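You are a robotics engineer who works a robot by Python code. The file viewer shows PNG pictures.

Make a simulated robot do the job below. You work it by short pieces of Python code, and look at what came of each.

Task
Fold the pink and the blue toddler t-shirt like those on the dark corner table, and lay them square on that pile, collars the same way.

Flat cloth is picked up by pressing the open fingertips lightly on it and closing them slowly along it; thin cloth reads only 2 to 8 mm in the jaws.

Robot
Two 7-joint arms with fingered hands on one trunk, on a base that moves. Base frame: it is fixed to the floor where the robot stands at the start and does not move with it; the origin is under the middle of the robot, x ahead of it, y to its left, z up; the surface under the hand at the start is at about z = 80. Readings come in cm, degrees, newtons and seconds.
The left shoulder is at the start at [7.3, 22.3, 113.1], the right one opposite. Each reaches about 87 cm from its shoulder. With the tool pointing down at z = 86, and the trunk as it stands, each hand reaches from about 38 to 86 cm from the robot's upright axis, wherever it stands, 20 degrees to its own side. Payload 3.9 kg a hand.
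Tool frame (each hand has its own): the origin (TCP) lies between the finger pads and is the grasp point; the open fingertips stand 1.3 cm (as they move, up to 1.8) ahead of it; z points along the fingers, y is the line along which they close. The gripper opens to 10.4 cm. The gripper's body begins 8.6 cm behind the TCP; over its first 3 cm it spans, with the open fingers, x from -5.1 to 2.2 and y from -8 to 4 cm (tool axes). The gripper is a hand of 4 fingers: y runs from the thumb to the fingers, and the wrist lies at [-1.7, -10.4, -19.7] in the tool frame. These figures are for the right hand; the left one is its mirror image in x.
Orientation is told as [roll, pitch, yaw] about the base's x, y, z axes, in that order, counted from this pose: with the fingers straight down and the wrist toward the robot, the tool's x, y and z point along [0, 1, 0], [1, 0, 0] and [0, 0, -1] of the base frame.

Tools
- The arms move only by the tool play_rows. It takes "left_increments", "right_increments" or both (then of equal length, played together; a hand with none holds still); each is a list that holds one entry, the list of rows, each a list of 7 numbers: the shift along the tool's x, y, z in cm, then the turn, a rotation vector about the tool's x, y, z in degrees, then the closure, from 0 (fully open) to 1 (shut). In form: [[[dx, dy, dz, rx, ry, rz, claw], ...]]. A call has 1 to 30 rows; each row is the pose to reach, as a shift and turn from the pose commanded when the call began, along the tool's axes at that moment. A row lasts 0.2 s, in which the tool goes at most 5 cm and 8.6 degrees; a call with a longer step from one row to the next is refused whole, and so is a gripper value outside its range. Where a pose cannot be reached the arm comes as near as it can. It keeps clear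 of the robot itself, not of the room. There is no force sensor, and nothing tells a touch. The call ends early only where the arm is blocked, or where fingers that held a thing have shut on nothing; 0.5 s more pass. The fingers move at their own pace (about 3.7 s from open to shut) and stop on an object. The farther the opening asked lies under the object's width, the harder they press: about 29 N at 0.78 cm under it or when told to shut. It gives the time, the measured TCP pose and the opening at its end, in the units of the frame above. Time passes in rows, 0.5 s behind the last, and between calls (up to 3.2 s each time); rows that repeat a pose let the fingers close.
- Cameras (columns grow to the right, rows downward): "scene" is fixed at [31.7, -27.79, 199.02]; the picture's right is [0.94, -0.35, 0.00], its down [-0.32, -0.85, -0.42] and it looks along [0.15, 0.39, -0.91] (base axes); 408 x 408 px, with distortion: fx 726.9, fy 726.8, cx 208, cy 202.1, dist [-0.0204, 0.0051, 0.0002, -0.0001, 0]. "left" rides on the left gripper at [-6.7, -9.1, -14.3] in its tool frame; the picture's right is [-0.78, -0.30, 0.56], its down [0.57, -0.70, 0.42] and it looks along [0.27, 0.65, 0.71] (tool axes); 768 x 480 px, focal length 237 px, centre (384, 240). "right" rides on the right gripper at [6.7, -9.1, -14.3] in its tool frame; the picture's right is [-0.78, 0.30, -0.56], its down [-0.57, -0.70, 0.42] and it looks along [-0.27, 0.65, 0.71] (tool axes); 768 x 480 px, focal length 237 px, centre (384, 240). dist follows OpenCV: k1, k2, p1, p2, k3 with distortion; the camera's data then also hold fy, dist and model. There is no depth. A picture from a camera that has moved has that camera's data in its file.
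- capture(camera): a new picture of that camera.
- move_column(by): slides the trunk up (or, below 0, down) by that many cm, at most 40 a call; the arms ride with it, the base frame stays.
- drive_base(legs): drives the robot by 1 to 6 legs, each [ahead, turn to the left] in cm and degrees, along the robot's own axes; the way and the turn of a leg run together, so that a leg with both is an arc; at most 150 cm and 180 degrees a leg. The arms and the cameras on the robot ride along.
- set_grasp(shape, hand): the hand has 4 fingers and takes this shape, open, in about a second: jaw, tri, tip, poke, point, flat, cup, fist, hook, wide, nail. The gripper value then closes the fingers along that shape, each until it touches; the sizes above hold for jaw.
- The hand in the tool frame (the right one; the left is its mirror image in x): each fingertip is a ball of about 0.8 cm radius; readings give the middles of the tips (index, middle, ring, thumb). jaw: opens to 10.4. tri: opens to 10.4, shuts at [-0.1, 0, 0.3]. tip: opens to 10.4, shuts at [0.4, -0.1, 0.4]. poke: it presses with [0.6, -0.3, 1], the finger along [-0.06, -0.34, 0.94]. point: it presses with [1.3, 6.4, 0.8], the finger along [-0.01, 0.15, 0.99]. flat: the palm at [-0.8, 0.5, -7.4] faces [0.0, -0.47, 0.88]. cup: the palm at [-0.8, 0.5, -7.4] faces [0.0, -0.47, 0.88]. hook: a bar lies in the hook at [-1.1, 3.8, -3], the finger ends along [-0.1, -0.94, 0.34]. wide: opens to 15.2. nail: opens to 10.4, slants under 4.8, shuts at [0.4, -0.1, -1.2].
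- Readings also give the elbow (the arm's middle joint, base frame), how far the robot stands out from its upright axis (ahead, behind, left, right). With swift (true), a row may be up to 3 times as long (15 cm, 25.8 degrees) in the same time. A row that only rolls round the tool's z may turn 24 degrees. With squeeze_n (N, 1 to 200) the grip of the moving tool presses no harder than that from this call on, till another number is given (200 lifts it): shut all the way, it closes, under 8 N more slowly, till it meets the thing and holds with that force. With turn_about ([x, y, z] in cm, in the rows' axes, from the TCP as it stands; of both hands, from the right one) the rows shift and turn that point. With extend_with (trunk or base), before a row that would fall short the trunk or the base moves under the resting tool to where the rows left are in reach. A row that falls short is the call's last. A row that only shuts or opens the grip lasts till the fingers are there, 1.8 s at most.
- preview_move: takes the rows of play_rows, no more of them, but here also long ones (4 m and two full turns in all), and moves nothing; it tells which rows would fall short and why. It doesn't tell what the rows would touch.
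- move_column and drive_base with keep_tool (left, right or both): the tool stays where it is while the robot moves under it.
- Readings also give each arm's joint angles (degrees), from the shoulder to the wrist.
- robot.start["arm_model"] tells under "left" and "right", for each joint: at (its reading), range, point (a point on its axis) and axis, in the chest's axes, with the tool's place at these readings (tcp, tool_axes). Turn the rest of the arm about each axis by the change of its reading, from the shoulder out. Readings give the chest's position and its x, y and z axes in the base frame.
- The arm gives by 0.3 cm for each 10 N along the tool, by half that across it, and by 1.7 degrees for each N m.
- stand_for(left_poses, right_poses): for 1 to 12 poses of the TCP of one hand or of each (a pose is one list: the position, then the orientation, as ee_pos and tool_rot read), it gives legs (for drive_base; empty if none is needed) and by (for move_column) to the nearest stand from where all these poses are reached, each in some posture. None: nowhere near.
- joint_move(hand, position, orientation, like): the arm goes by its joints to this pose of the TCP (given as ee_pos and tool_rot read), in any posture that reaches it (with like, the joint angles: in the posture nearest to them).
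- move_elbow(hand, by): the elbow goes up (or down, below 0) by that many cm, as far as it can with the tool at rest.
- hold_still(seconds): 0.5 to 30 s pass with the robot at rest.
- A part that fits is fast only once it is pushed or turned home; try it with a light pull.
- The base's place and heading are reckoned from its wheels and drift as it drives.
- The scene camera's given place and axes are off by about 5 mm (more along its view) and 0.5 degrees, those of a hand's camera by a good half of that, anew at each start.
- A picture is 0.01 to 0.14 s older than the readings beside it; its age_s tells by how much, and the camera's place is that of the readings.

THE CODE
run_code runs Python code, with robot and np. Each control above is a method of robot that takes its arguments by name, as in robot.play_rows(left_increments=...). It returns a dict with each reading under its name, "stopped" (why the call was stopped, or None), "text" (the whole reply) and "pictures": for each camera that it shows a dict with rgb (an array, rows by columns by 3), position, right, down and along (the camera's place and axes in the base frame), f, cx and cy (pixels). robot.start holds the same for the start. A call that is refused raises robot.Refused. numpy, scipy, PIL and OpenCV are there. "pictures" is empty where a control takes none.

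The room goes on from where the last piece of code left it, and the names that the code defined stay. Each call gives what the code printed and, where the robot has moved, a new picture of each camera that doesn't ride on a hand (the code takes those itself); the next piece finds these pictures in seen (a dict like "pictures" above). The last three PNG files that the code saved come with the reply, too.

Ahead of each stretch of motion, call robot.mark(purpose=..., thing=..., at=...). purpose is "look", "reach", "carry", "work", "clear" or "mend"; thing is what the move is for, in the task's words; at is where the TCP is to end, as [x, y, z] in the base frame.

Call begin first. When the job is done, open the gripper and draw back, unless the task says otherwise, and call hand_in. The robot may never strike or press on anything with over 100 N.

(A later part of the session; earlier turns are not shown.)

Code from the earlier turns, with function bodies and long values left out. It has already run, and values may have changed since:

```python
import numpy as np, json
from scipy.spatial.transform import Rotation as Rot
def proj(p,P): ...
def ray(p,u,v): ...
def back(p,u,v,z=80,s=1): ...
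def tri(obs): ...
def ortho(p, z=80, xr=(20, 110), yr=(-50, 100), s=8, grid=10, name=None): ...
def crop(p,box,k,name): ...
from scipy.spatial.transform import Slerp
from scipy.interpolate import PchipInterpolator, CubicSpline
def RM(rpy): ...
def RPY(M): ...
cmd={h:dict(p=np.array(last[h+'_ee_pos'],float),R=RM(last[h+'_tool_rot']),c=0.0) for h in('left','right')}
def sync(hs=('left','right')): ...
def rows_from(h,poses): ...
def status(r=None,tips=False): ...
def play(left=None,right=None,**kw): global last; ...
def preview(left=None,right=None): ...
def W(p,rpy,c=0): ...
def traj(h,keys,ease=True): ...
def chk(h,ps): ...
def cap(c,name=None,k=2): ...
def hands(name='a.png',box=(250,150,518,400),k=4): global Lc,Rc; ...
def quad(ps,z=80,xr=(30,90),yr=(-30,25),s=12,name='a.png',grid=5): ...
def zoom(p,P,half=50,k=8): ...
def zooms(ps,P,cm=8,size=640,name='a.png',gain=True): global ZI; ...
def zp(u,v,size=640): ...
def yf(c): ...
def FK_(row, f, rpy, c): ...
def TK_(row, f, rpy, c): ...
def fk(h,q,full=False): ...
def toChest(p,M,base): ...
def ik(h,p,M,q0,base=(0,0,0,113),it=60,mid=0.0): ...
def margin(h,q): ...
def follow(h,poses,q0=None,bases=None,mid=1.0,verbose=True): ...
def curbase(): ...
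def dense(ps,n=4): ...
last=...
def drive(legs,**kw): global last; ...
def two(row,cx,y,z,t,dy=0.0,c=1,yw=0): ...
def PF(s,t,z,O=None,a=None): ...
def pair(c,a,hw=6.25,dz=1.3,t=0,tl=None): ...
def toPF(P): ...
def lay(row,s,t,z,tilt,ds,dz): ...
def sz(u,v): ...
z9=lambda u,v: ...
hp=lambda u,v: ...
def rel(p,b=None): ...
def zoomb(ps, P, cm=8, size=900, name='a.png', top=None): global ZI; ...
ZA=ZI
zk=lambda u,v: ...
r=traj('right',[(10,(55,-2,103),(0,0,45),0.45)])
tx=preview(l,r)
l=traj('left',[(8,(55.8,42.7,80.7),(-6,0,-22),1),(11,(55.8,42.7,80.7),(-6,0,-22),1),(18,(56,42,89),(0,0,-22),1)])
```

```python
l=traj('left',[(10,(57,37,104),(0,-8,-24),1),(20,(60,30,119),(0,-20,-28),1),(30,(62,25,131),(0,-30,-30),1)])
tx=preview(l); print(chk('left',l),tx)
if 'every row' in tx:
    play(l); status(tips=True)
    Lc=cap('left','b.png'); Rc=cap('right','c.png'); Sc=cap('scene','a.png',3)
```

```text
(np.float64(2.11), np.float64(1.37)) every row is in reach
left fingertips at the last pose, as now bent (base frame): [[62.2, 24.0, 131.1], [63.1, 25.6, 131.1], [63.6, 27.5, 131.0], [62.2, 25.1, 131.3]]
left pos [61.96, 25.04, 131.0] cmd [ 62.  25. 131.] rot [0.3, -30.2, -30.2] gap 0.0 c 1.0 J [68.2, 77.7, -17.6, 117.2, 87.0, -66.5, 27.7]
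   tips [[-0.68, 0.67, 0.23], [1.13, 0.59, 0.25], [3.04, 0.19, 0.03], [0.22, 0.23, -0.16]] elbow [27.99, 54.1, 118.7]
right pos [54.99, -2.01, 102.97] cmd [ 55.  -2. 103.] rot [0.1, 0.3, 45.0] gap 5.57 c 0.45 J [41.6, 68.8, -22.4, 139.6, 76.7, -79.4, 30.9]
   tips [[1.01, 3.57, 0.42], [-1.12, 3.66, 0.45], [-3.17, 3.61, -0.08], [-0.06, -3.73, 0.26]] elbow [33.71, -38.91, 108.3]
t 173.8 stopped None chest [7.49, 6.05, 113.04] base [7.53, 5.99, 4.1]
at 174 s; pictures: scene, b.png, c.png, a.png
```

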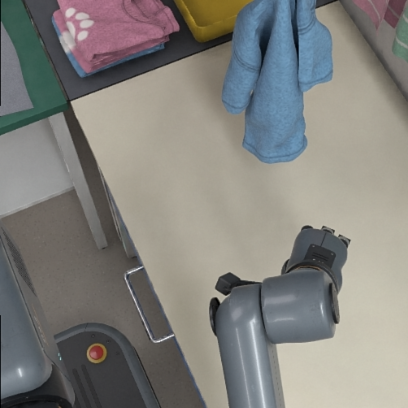

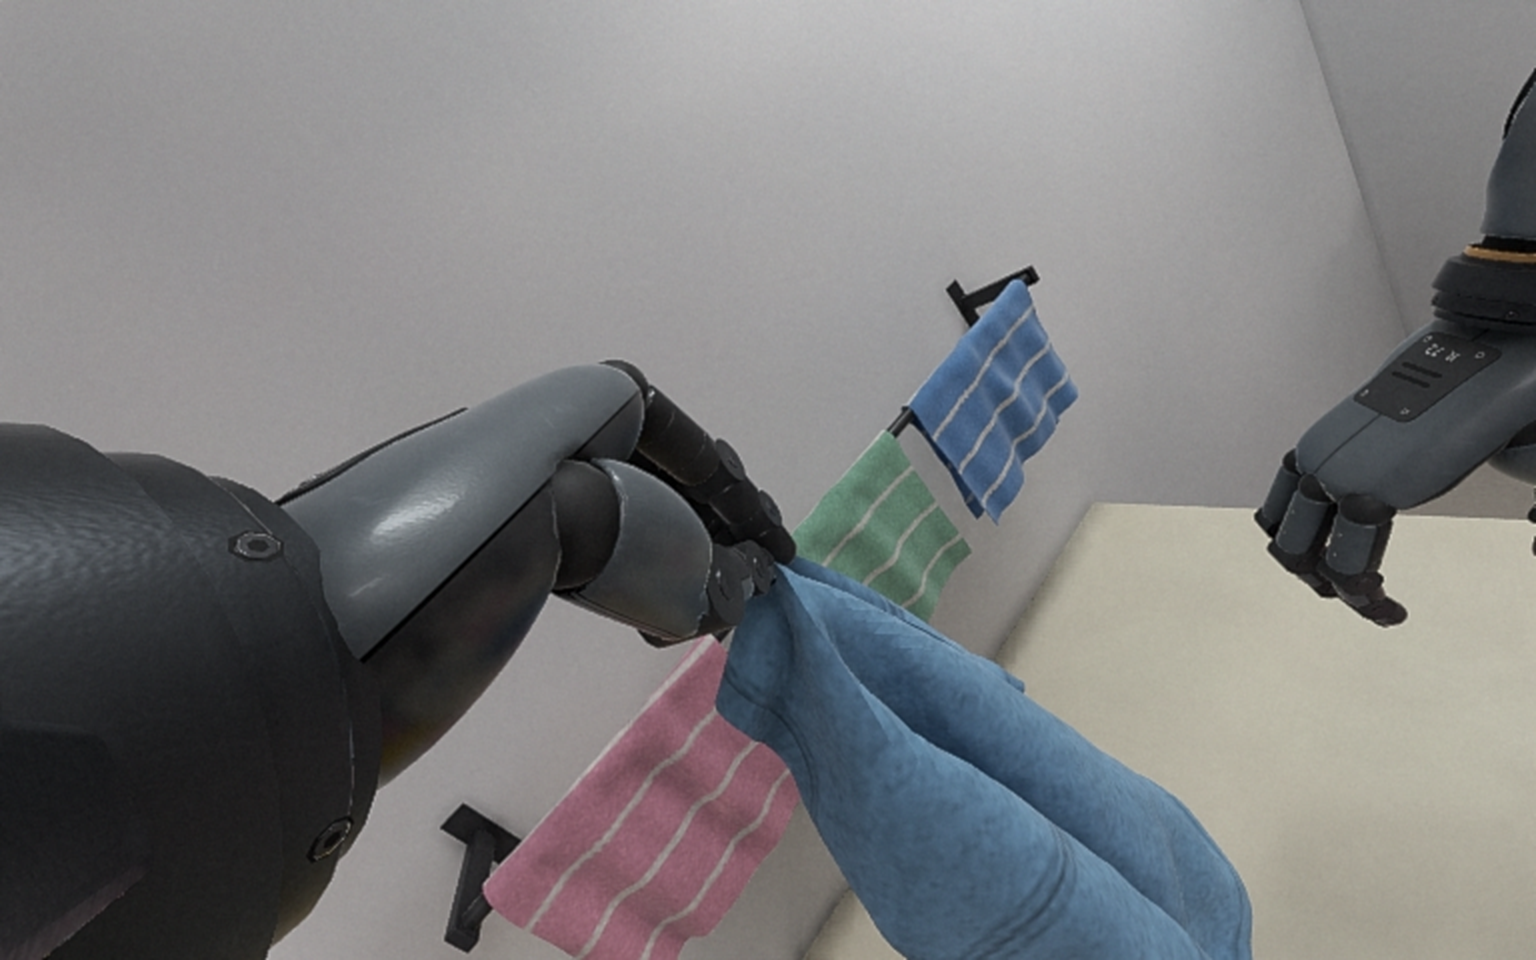

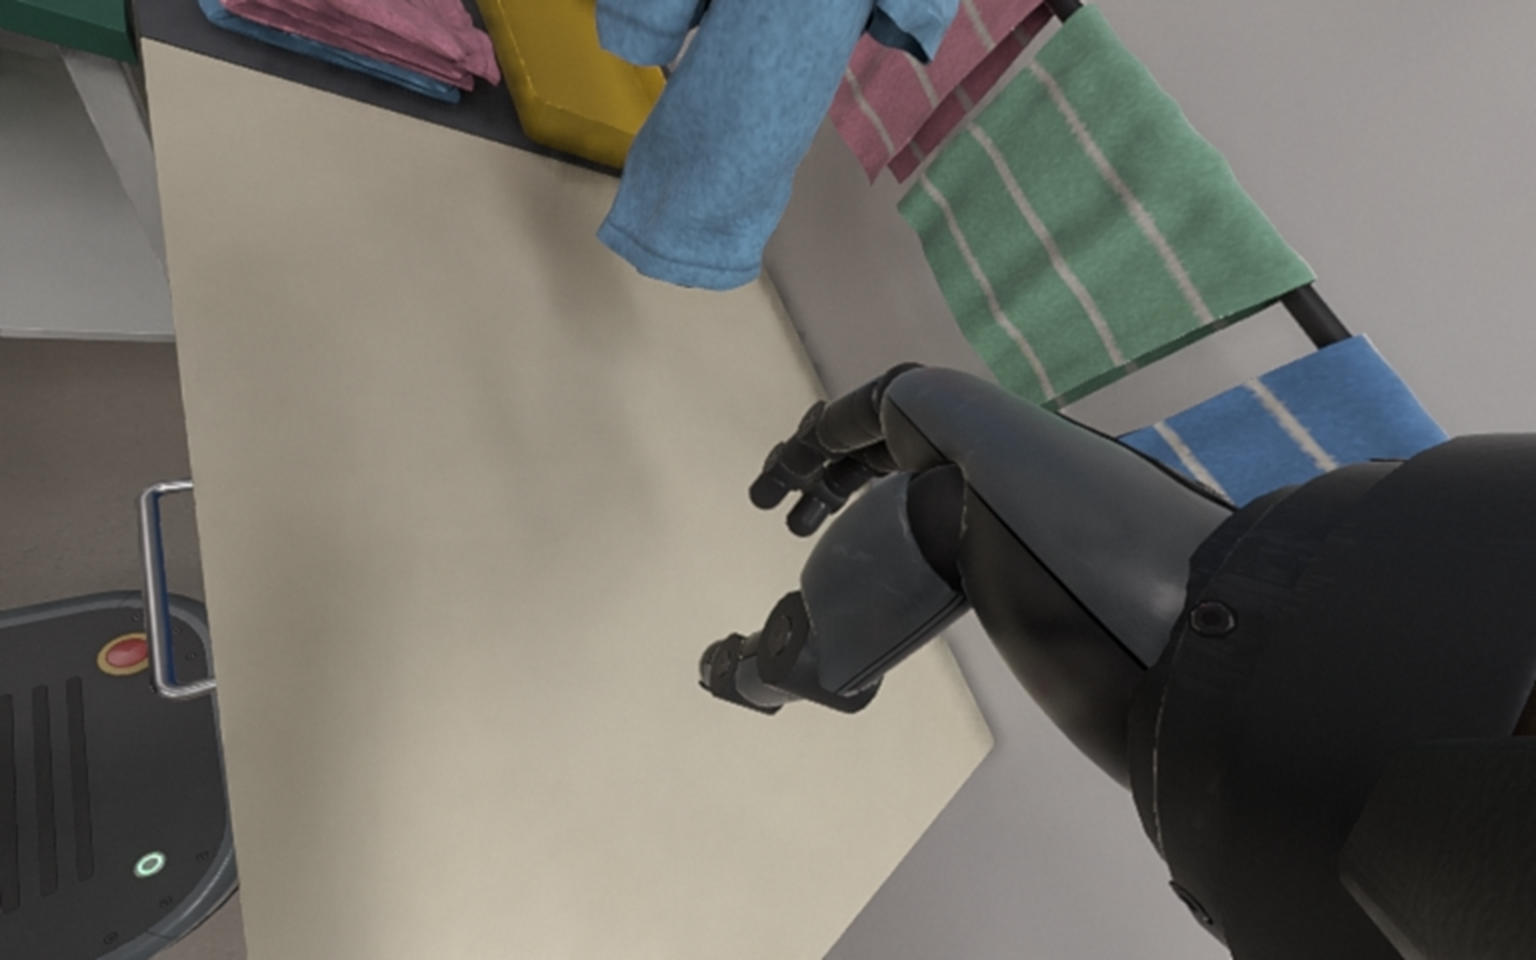

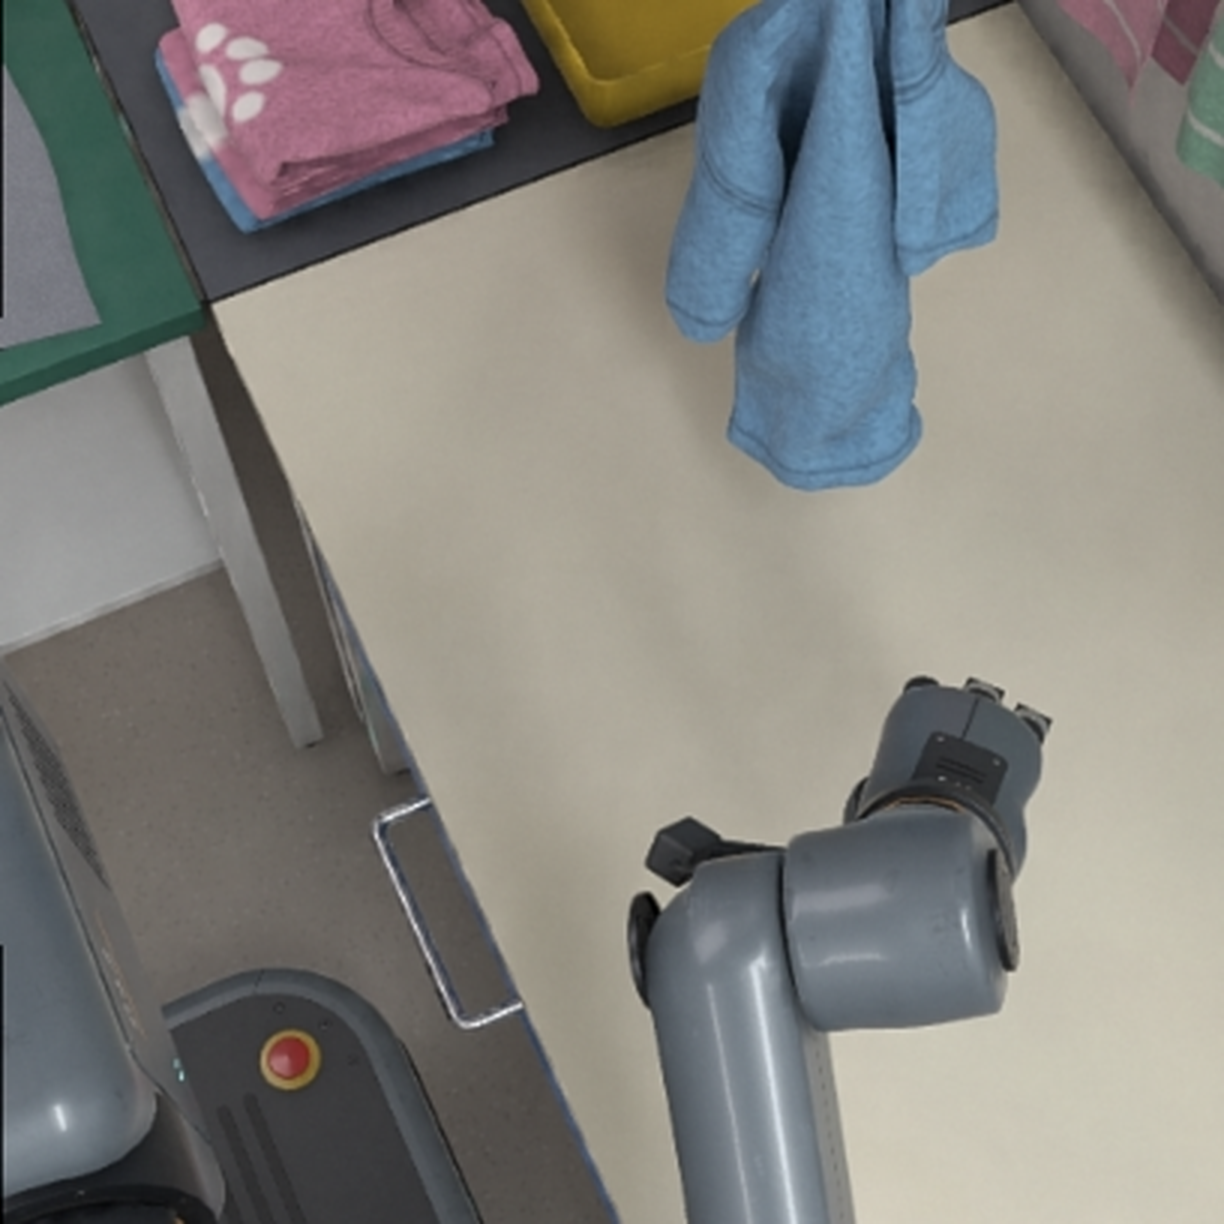

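```python
def trajM(h,keys):
    t=np.array([0]+[k[0] for k in keys],float)
    P=np.array([cmd[h]['p']]+[np.array(k[1],float) for k in keys])
    Ms=[cmd[h]['R']]+[(k[2] if np.ndim(k[2])==2 else RM(k[2])) for k in keys]
    C=np.array([cmd[h]['c']]+[k[3] for k in keys],float)
    Rs=Rot.from_matrix(Ms); u=np.r_[0,np.cumsum([(Rs[i].inv()*Rs[i+1]).magnitude()+1e-6 for i in range(len(keys))])]
    Y=np.hstack([P,C[:,None],u[:,None]]); tt=np.r_[-1.5,t,t[-1]+1.5]; Y=np.vstack([Y[:1],Y,Y[-1:]])
    y=PchipInterpolator(tt,Y,axis=0)(np.arange(1,t[-1]+1)); sl=Slerp(u,Rs)
    return [(a[:3],sl(np.clip(a[4],0,u[-1])).as_matrix(),float(a[3])) for a in y]
def MZ(z,y):
    z=np.array(z,float); z/=np.linalg.norm(z); y=np.array(y,float); y-=z*(y@z); y/=np.linalg.norm(y)
    return np.array([np.cross(y,z),y,z]).T
def H(az,el=0):  # right hand: fingers toward azimuth az, el degrees below level, jaws level
    a=np.radians(az); e=np.radians(el)
    return MZ([np.cos(a)*np.cos(e),np.sin(a)*np.cos(e),-np.sin(e)],[-np.sin(a),np.cos(a),0])
robot.mark(purpose='reach',thing='blue t-shirt, other shoulder',at=[62,18,110])
r=trajM('right',[(16,(50,9,110),H(25,25),0.35)])
l=trajM('left',[(16,(69,20,131),(0,-30,-10),1)])
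print(chk('left',l),chk('right',r)); tx=preview(l,r); print(tx)
follow('right',r[3::4])
if 'every row' in tx:
    play(l,r); status()
    Lc=cap('left','b.png'); Rc=cap('right','c.png'); Sc=cap('scene','a.png',3)
```

```text
(np.float64(0.8), np.float64(1.87)) (np.float64(1.3), np.float64(8.64))
right hand would fall short: row 6, 7, 8, 9, 10, 11, 12, 13, 14, 15, 16 (row 6: joint 4, 6 at its end (1 is at the shoulder); short by 0.3 cm and 2.0 degrees; another posture of the arm reaches the last pose; with extend_with the robot looks for a place from which the rows are in reach)
left fingertips at the last pose, as now bent (base frame): [[69.5, 19.2, 131.1], [69.8, 21.0, 131.1], [69.7, 22.9, 131.0], [69.1, 20.2, 131.4]]
right fingertips at the last pose, as now bent (base frame): [[48.4, 12.3, 108.9], [49.2, 12.6, 110.8], [49.7, 12.9, 113.0], [51.8, 5.8, 109.9]]
right [ 54.2  -0.3 104.1] [-9. -5. 55.] J [ 33.  41. -14. 143.  58. -98.  14.] err 0.0 0.0 elb z 97
right [ 52.5   3.5 106.5] [-32. -11.  80.] J [  27.   -8.  -16.  143.   18. -114.  -41.] err 1.8 1.2 elb z 89
right [ 50.8   7.3 108.9] [-56.  -5. 105.] J [  24.  -22.  -21.  143.   13. -114.  -75.] err 2.6 6.2 elb z 90
right [ 50.   9. 110.] [-65.   0. 115.] J [  16.  -22.  -27.  143.   -2. -114. -104.] err 7.9 24.6 elb z 88
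at 174 s; pictures: scene
```

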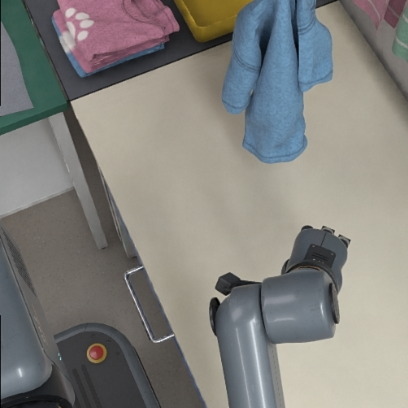

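```python
b2=(0.5,5.5,4.1,113)
for az,el in ((0,0),(20,0),(40,0),(20,30),(0,30)):
    print('az',az,'el',el)
    G=np.array([62,24,109.]); M=H(az,el)
    ps=dense([(np.array([48,-2.5,103.]),cmd['right']['R'],0),(G-13*M[:,2],M,0),(G,M,0)],5)
    q,w=follow('right',ps[:4],bases=[b2]*4,verbose=False)
    follow('right',[ps[4],ps[-1]],q0=q,bases=[b2]*2)
```

```text
az 0 el 0
right [ 49.  24. 109.] [-90.   0.  90.] J [ 63.  26. -75. 122. -22. -72.  -6.] err 0.0 0.0 elb z 102
right [ 62.  24. 109.] [-90.   0.  90.] J [ 65.  29. -69. 103. -18. -51.  -3.] err 0.0 0.0 elb z 104
az 20 el 0
right [ 49.8  19.6 109. ] [-90.   0. 110.] J [ 27.  22. -48. 134.   3. -43. -58.] err 0.0 0.0 elb z 89
right [ 62.  24. 109.] [-90.   0. 110.] J [ 42.  19. -44. 108.  15. -31. -60.] err 0.0 0.0 elb z 94
az 40 el 0
right [ 52.   15.6 109. ] [-90.   0. 130.] J [  21.   18.  -20.  133.   66.  -53. -107.] err 0.0 0.0 elb z 88
right [ 62.  24. 109.] [-90.   0. 130.] J [  41.   14.  -26.  106.   70.  -43. -113.] err 0.0 0.0 elb z 93
az 20 el 30
right [ 51.4  20.1 115.5] [-60.   0. 110.] J [ 71.  44. -47. 128.  52. -57. -26.] err 0.0 0.0 elb z 111
right [ 62.  24. 109.] [-60.   0. 110.] J [ 71.  36. -55. 106.  51. -44. -38.] err 0.0 0.0 elb z 109
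az 0 el 30
right [ 50.7  24.  115.5] [-60.   0.  90.] J [ 92.  39. -67. 123.  37. -69.   7.] err 0.0 0.0 elb z 120
right [ 62.  24. 109.] [-60.   0.  90.] J [ 85.  37. -73. 106.  31. -52.   1.] err 0.0 0.0 elb z 115
at 174 s; pictures: none, as the robot has not moved
```

```python
drive([[-7,0]],keep_tool='left')
r=trajM('right',[(14,(47,16,114),H(20,30),0.35)])
l=trajM('left',[(14,(65,23,131),(0,-30,-15),1)])
print(chk('left',l),chk('right',r)); tx=preview(l,r); print(tx)
if 'every row' in tx:
    play(l,r); status()
    Lc=cap('left','b.png'); Rc=cap('right','c.png'); Sc=cap('scene','a.png',3)
```

```text
left pos [62.07, 24.9, 130.93] cmd [ 62.07  24.9  130.93] rot [0.3, -30.1, -30.3] gap 0.0 c 1.0 J [74.8, 68.3, -25.6, 103.6, 82.2, -66.2, 20.4]
right pos [48.06, -2.57, 102.95] cmd [ 48.06  -2.57 102.95] rot [0.1, 0.3, 44.9] gap 5.59 c 0.45 J [41.6, 68.9, -22.3, 139.6, 76.7, -79.4, 31.0]
t 176.4 stopped None chest [0.6, 5.54, 113.0] base [0.49, 5.77, 3.9]
(np.float64(0.37), np.float64(1.61)) (np.float64(2.3), np.float64(9.2))
every row is in reach
left fingertips at the last pose, as now bent (base frame): [[65.5, 22.1, 131.2], [65.8, 23.9, 131.1], [65.9, 25.8, 131.1], [65.1, 23.2, 131.4]]
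right fingertips at the last pose, as now bent (base frame): [[45.5, 19.3, 113.0], [46.5, 19.7, 114.8], [47.2, 19.9, 116.9], [48.4, 12.6, 113.9]]
Traceback (most recent call last):
  File "code63", line 7, in <module>
    play(l,r); status()
    ~~~~^^^^^
  File "code4", line 32, in play
    r=robot.play_rows(**a,**kw); last=r
Refused: row 6 steps farther than a row can; nothing moved
at 177 s; pictures: scene
```

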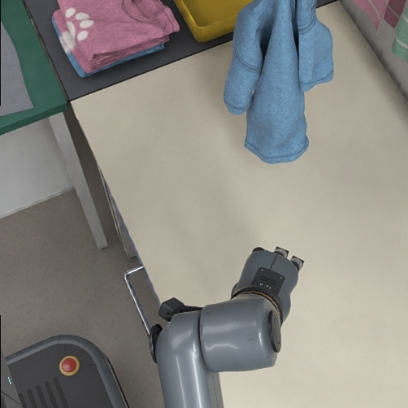

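```python
def go(l=None,r=None,**kw):
    for h,ps in(('left',l),('right',r)):
        if ps:
            a,b=chk(h,ps)
            if not kw.get('swift') and (a>4.95 or b>8.55): print('too fast',h,a,b); return False
    tx=preview(l[:30] if l else None,r[:30] if r else None)
    if 'every row' not in tx: print(tx); return False
    play(l,r,**kw); status(); return not last['stopped']
def look3():
    global Lc,Rc,Sc
    Lc=cap('left','b.png'); Rc=cap('right','c.png'); Sc=cap('scene','a.png',3)
r=trajM('right',[(16,(47,16,114),H(20,30),0.35)])
l=trajM('left',[(16,(65,23,131),(0,-30,-15),1)])
if go(l,r): look3()
```

```text
left pos [64.9, 23.0, 131.05] cmd [ 65.  23. 131.] rot [0.0, -29.8, -15.2] gap 0.0 c 1.0 J [81.9, 63.1, -35.7, 102.9, 63.8, -71.0, 38.7]
right pos [46.93, 16.0, 114.04] cmd [ 47.  16. 114.] rot [-60.3, 0.0, 109.9] gap 6.76 c 0.35 J [58.3, 44.4, -38.6, 140.8, 49.0, -65.9, -27.8]
t 180.7 stopped None chest [0.52, 5.52, 112.99] base [0.49, 5.77, 3.9]
at 181 s; pictures: scene, b.png, c.png, a.png
```

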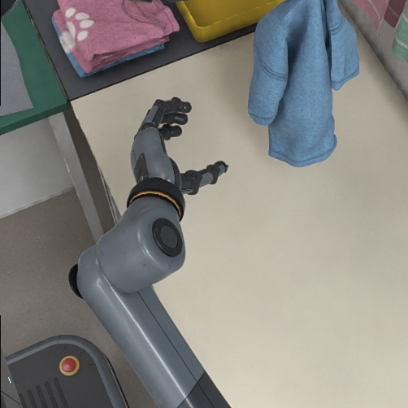

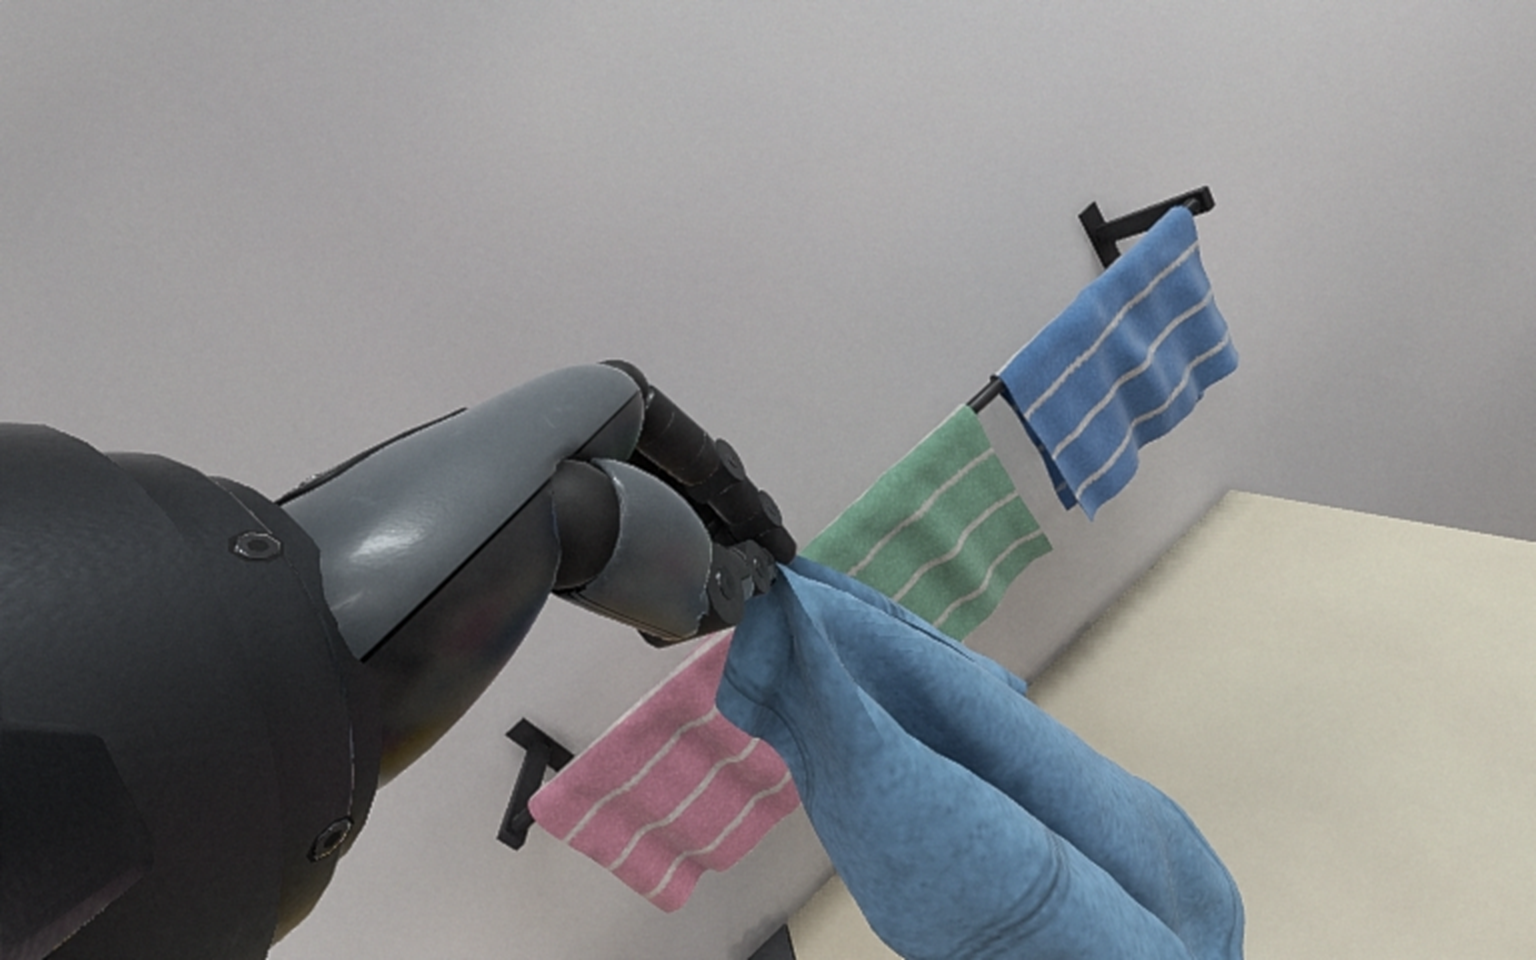

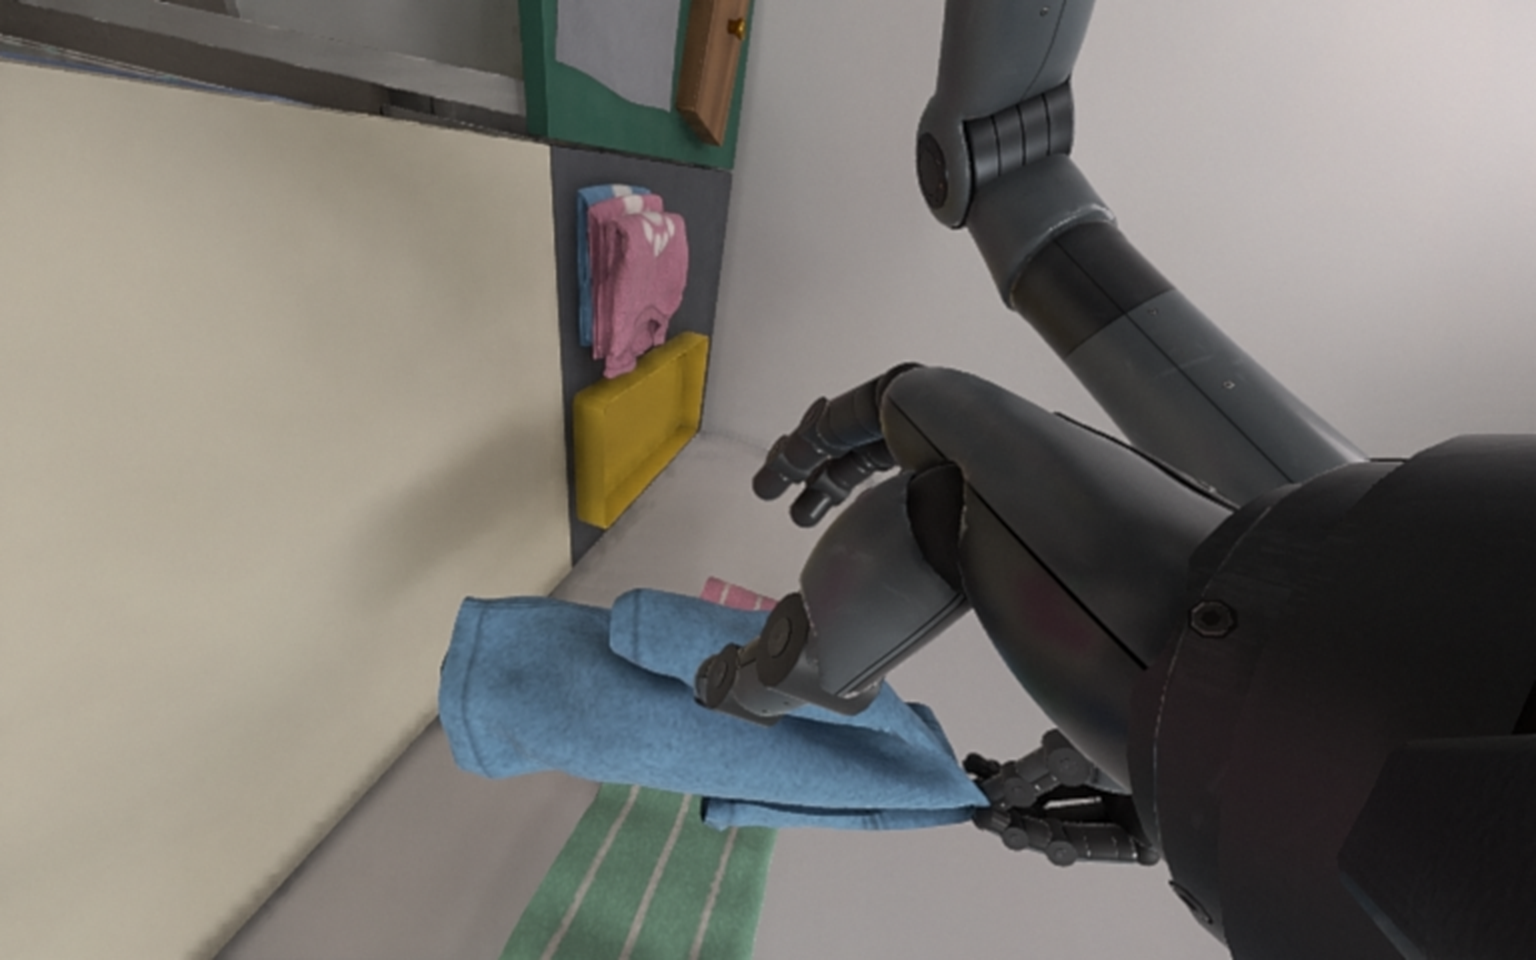

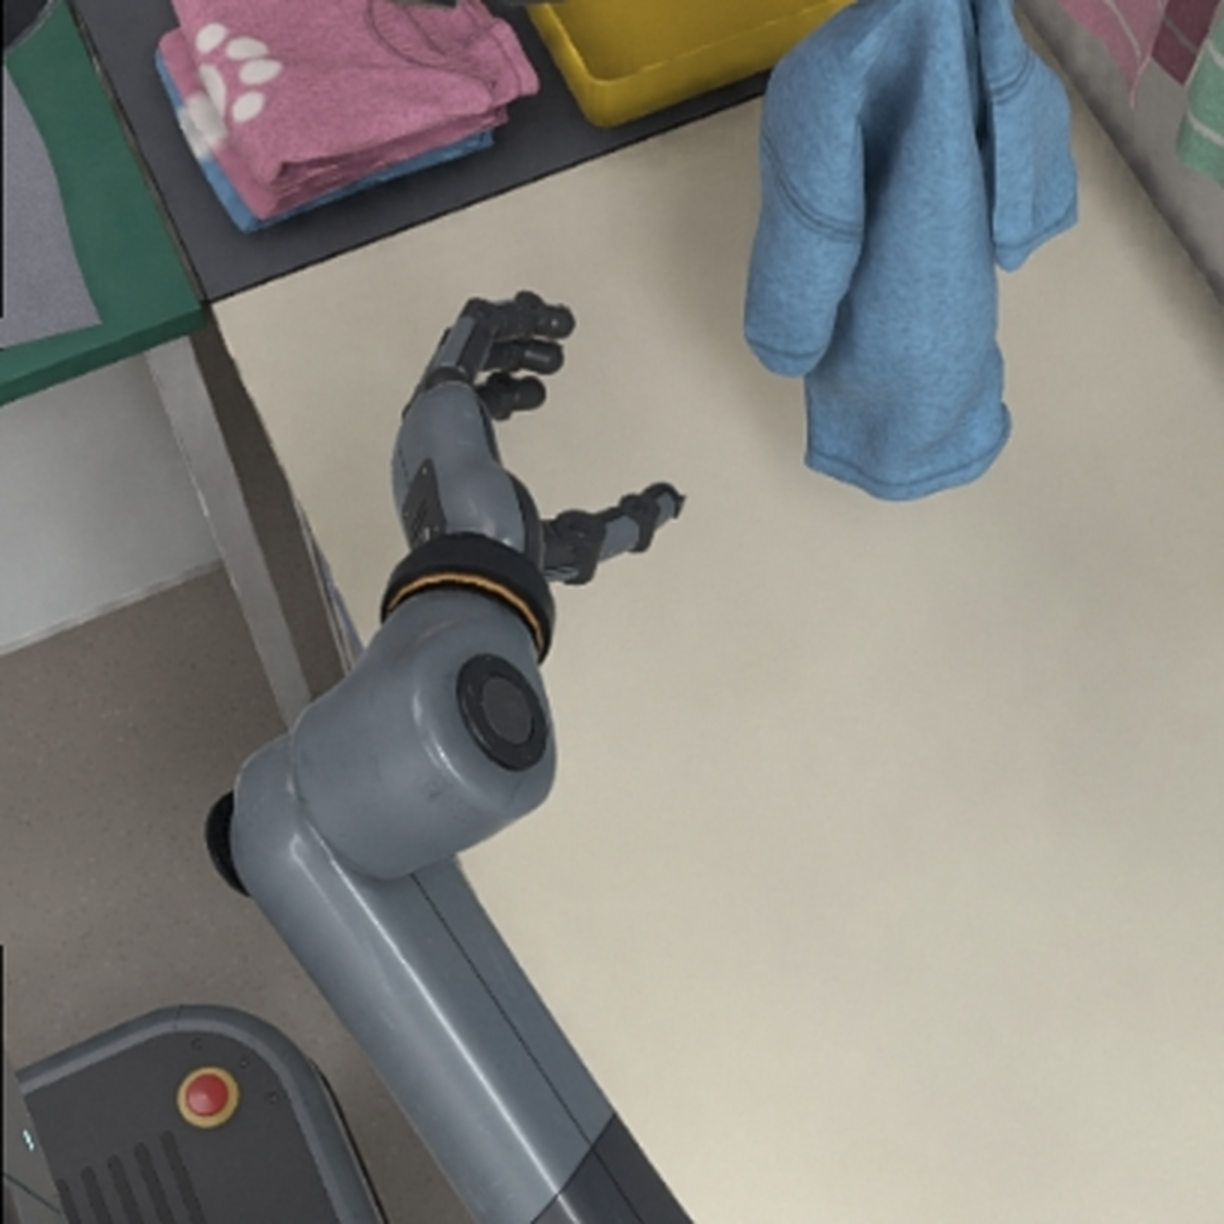

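```python
robot.mark(purpose='work',thing='blue t-shirt, turn its free shoulder to the other hand',at=[68,21,131])
l=traj('left',[(20,(68,21,131),(0,-20,75),1)])
r=trajM('right',[(20,(46,9,113),H(20,30),0.35)])
follow('left',l[4::5])
if go(l,r): look3()
```

```text
left [ 65.5  22.7 131. ] [  0. -28.  -1.] J [ 91.  62. -47. 102.  56. -79.  54.] err 0.0 0.0 elb z 123
left [ 66.5  22.  131. ] [  0. -25.  30.] J [114.  52. -75.  89.  57. -96.  79.] err 0.0 0.0 elb z 130
left [ 67.5  21.3 131. ] [  0. -22.  61.] J [ 131.   28. -106.   55.   81. -104.   92.] err 0.0 0.0 elb z 135
left [ 68.  21. 131.] [  0. -20.  75.] J [ 128.   11. -116.   26.   89. -109.   89.] err 0.7 2.2 elb z 130
left hand would fall short: row 19, 20 (row 19: the arm is stretched; short by 0.2 cm and 4.0 degrees; the last pose is in reach with the trunk moved by 5.0 cm; with extend_with the robot looks for a place from which the rows are in reach)
left fingertips at the last pose, as now bent (base frame): [[68.8, 21.6, 131.0], [67.0, 21.9, 131.0], [65.1, 22.0, 131.0], [67.8, 21.3, 131.4]]
right fingertips at the last pose, as now bent (base frame): [[44.3, 12.8, 111.9], [45.3, 13.1, 113.8], [46.0, 13.4, 115.9], [47.6, 5.1, 113.0]]
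at 181 s; pictures: scene
```

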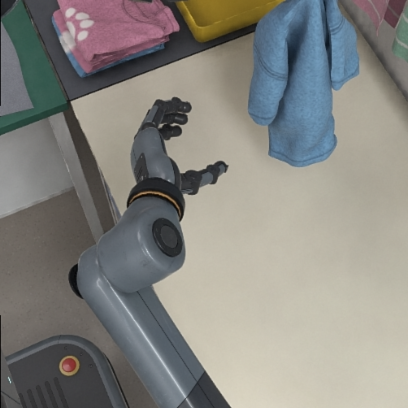

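```python
l=traj('left',[(20,(62,25,130),(0,-18,72),1)])
r=trajM('right',[(20,(45,9,112),H(20,32),0.35)])
follow('left',l[9::10])
if go(l,r): look3()
```

```text
left [ 63.5  24.  130.5] [ -0. -24.  28.] J [112.  60. -72.  98.  59. -97.  80.] err 0.0 0.0 elb z 130
left [ 62.  25. 130.] [  0. -18.  72.] J [ 142.   35. -119.   69.   98. -107.  104.] err 0.0 0.0 elb z 139
left pos [61.95, 24.92, 130.05] cmd [ 62.  25. 130.] rot [0.0, -18.3, 71.9] gap 0.0 c 1.0 J [133.9, 38.5, -105.1, 70.2, 86.3, -114.6, 104.9]
right pos [44.9, 8.99, 112.09] cmd [ 45.   9. 112.] rot [-58.2, -0.1, 110.1] gap 6.76 c 0.35 J [147.9, 86.1, -140.9, 144.1, -1.7, -4.8, 47.0]
t 186.8 stopped None chest [0.54, 5.5, 113.12] base [0.49, 5.77, 3.9]
at 187 s; pictures: scene, b.png, c.png, a.png
```

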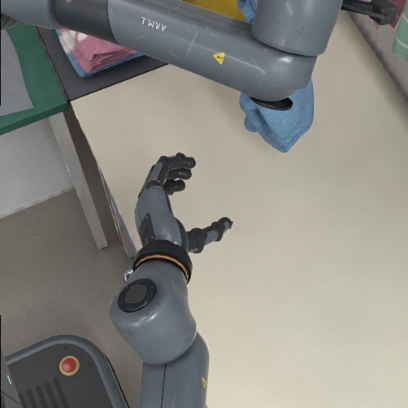

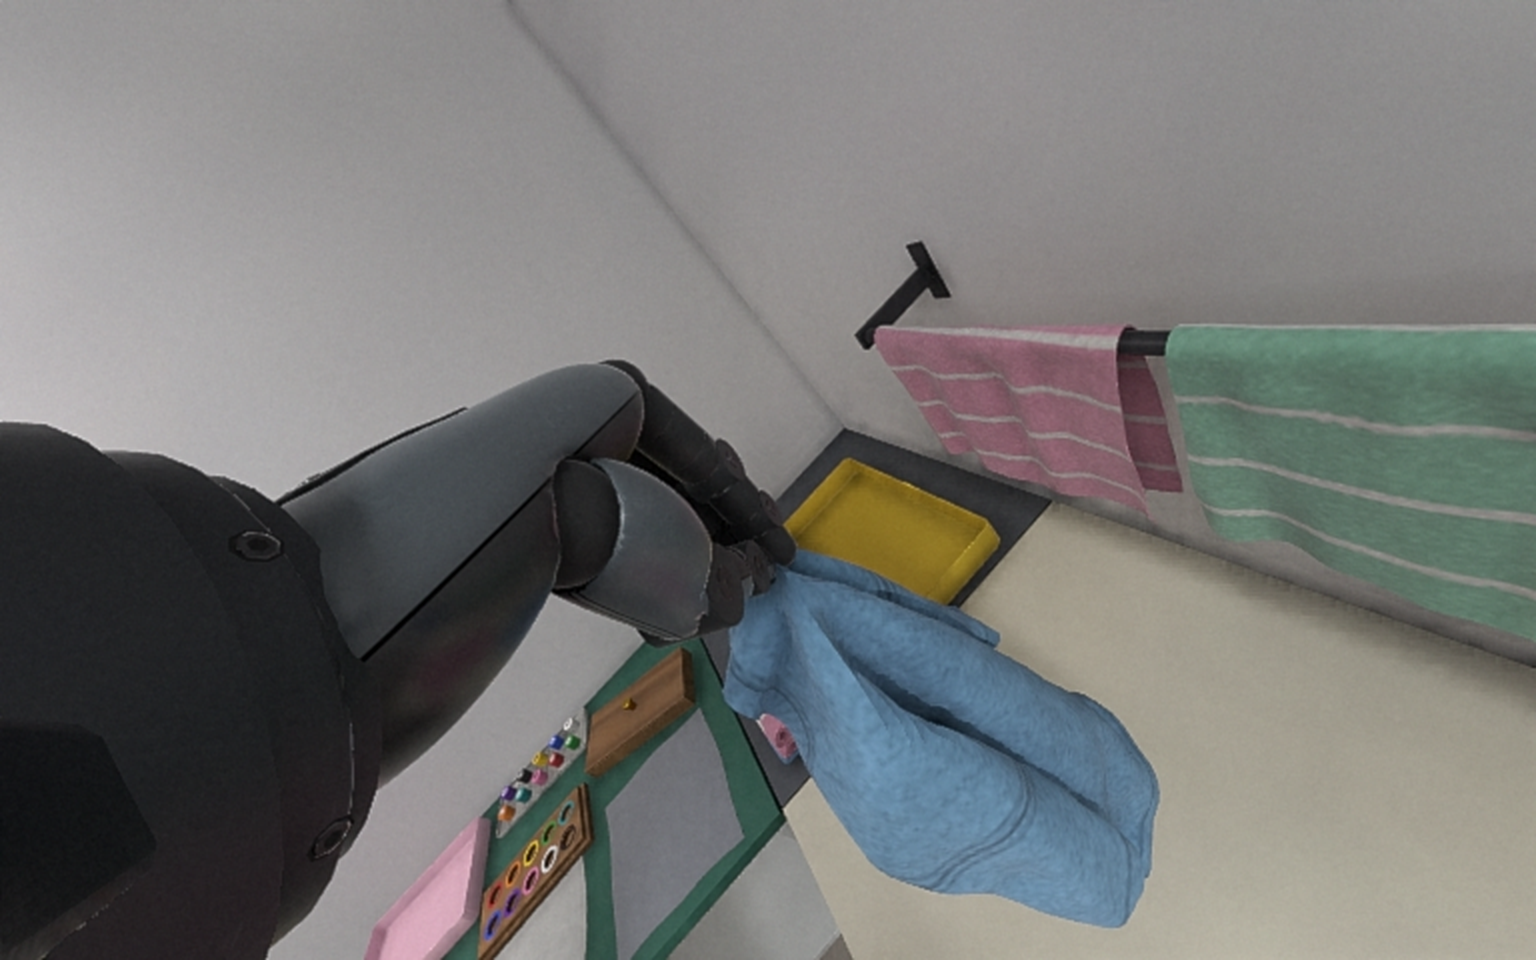

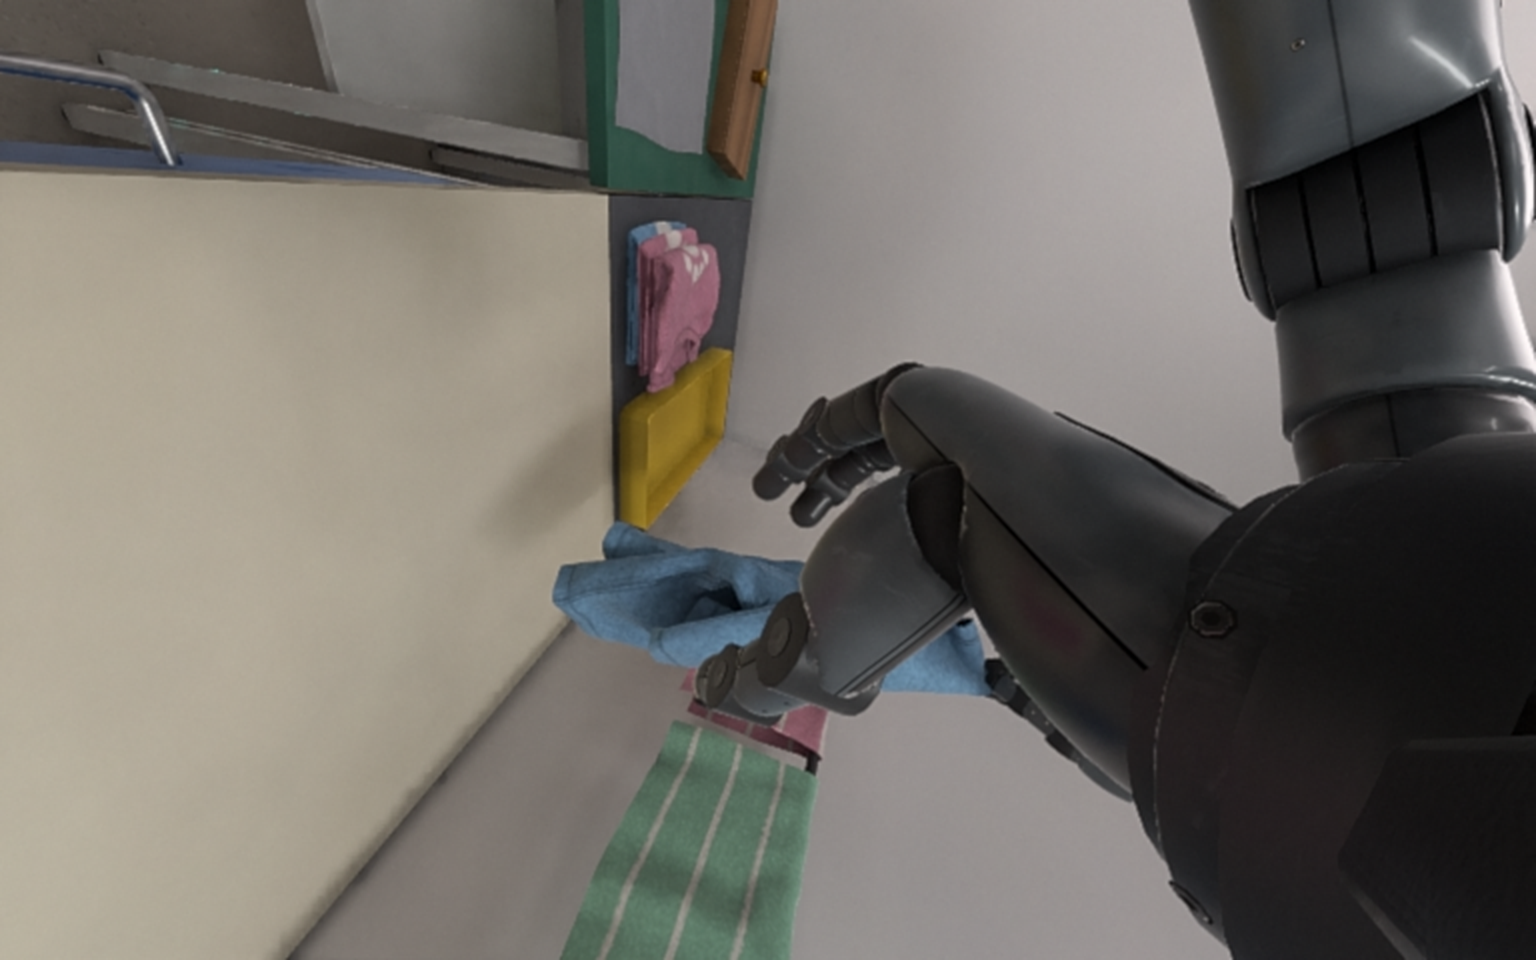

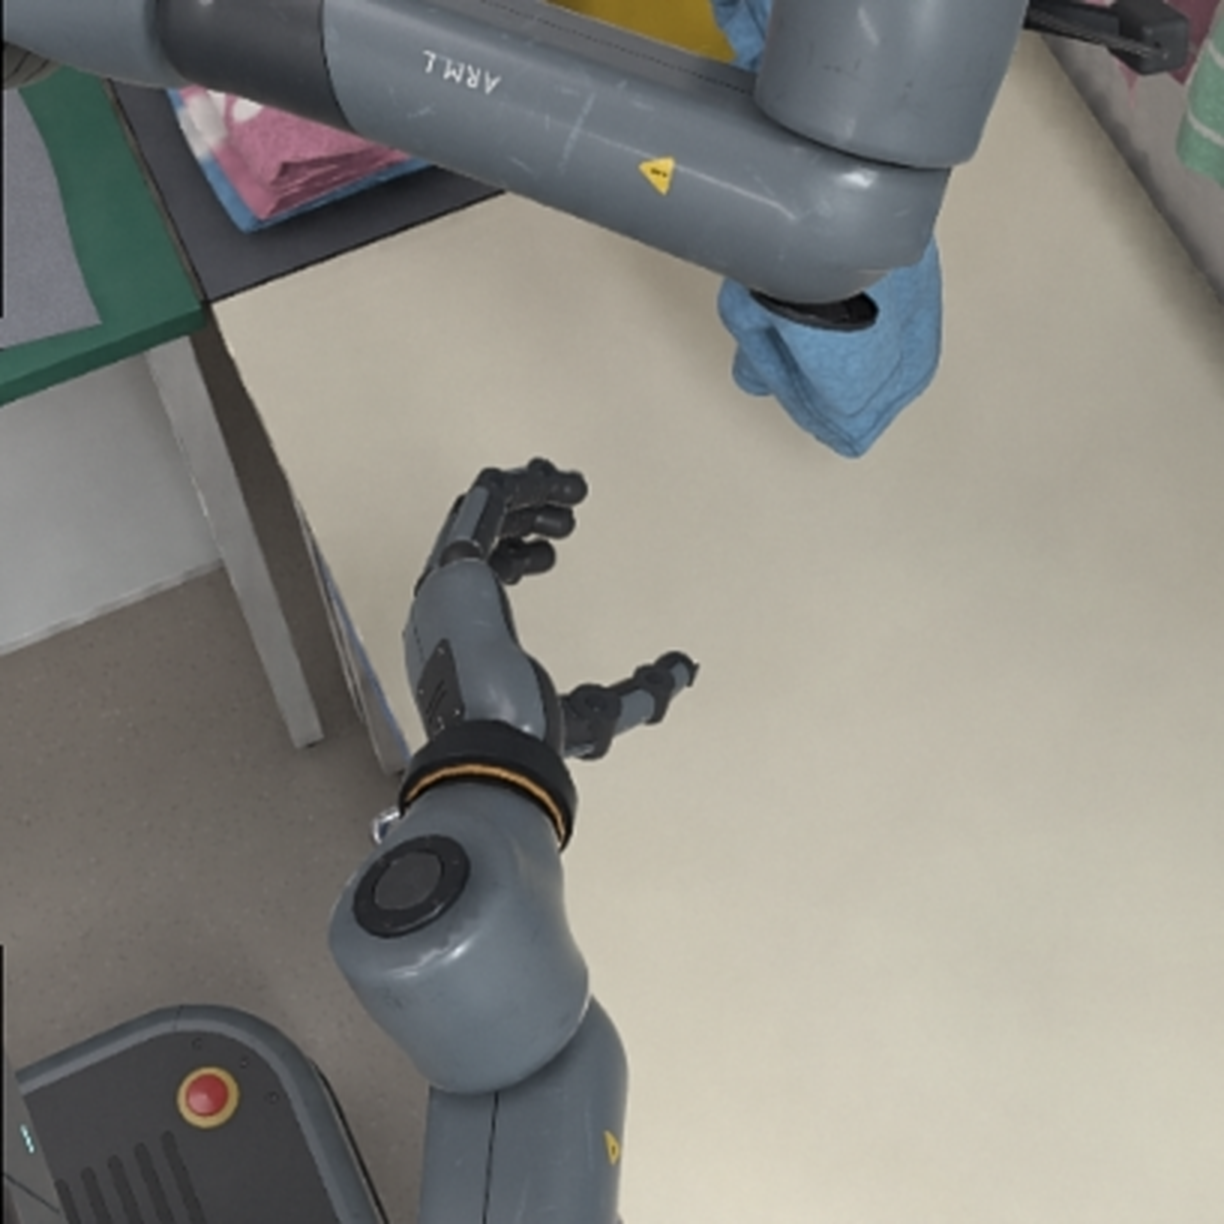

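```python
look3()
status()
import inspect
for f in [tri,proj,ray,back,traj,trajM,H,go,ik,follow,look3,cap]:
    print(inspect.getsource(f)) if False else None
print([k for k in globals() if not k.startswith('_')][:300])
```

```text
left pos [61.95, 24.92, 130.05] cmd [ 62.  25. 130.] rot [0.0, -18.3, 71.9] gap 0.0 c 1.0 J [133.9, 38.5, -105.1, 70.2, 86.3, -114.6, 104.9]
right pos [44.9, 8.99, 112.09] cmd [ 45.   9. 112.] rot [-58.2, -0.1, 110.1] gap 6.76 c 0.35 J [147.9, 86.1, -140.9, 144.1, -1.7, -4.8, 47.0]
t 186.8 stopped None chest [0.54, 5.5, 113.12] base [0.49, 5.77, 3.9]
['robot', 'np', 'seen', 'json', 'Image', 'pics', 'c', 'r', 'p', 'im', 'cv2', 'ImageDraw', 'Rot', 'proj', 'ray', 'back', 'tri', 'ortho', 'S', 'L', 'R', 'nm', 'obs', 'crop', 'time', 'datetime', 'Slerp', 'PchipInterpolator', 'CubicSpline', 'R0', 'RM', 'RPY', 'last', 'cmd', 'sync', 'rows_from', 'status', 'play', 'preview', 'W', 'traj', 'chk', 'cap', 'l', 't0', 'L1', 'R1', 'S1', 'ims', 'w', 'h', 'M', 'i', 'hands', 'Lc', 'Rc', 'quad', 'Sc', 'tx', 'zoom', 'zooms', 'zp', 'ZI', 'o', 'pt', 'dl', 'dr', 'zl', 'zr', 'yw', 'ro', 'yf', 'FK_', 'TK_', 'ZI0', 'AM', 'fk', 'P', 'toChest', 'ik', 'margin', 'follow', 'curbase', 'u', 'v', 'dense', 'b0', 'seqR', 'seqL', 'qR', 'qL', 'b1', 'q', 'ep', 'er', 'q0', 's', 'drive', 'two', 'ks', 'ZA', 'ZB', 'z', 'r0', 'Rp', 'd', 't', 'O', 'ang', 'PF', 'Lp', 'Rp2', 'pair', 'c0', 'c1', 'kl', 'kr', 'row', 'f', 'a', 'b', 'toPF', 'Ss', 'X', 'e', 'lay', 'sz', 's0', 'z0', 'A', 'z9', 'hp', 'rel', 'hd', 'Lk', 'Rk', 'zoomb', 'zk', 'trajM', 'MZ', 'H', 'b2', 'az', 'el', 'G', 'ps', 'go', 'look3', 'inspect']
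at 187 s; pictures: b.png, c.png, a.png
```

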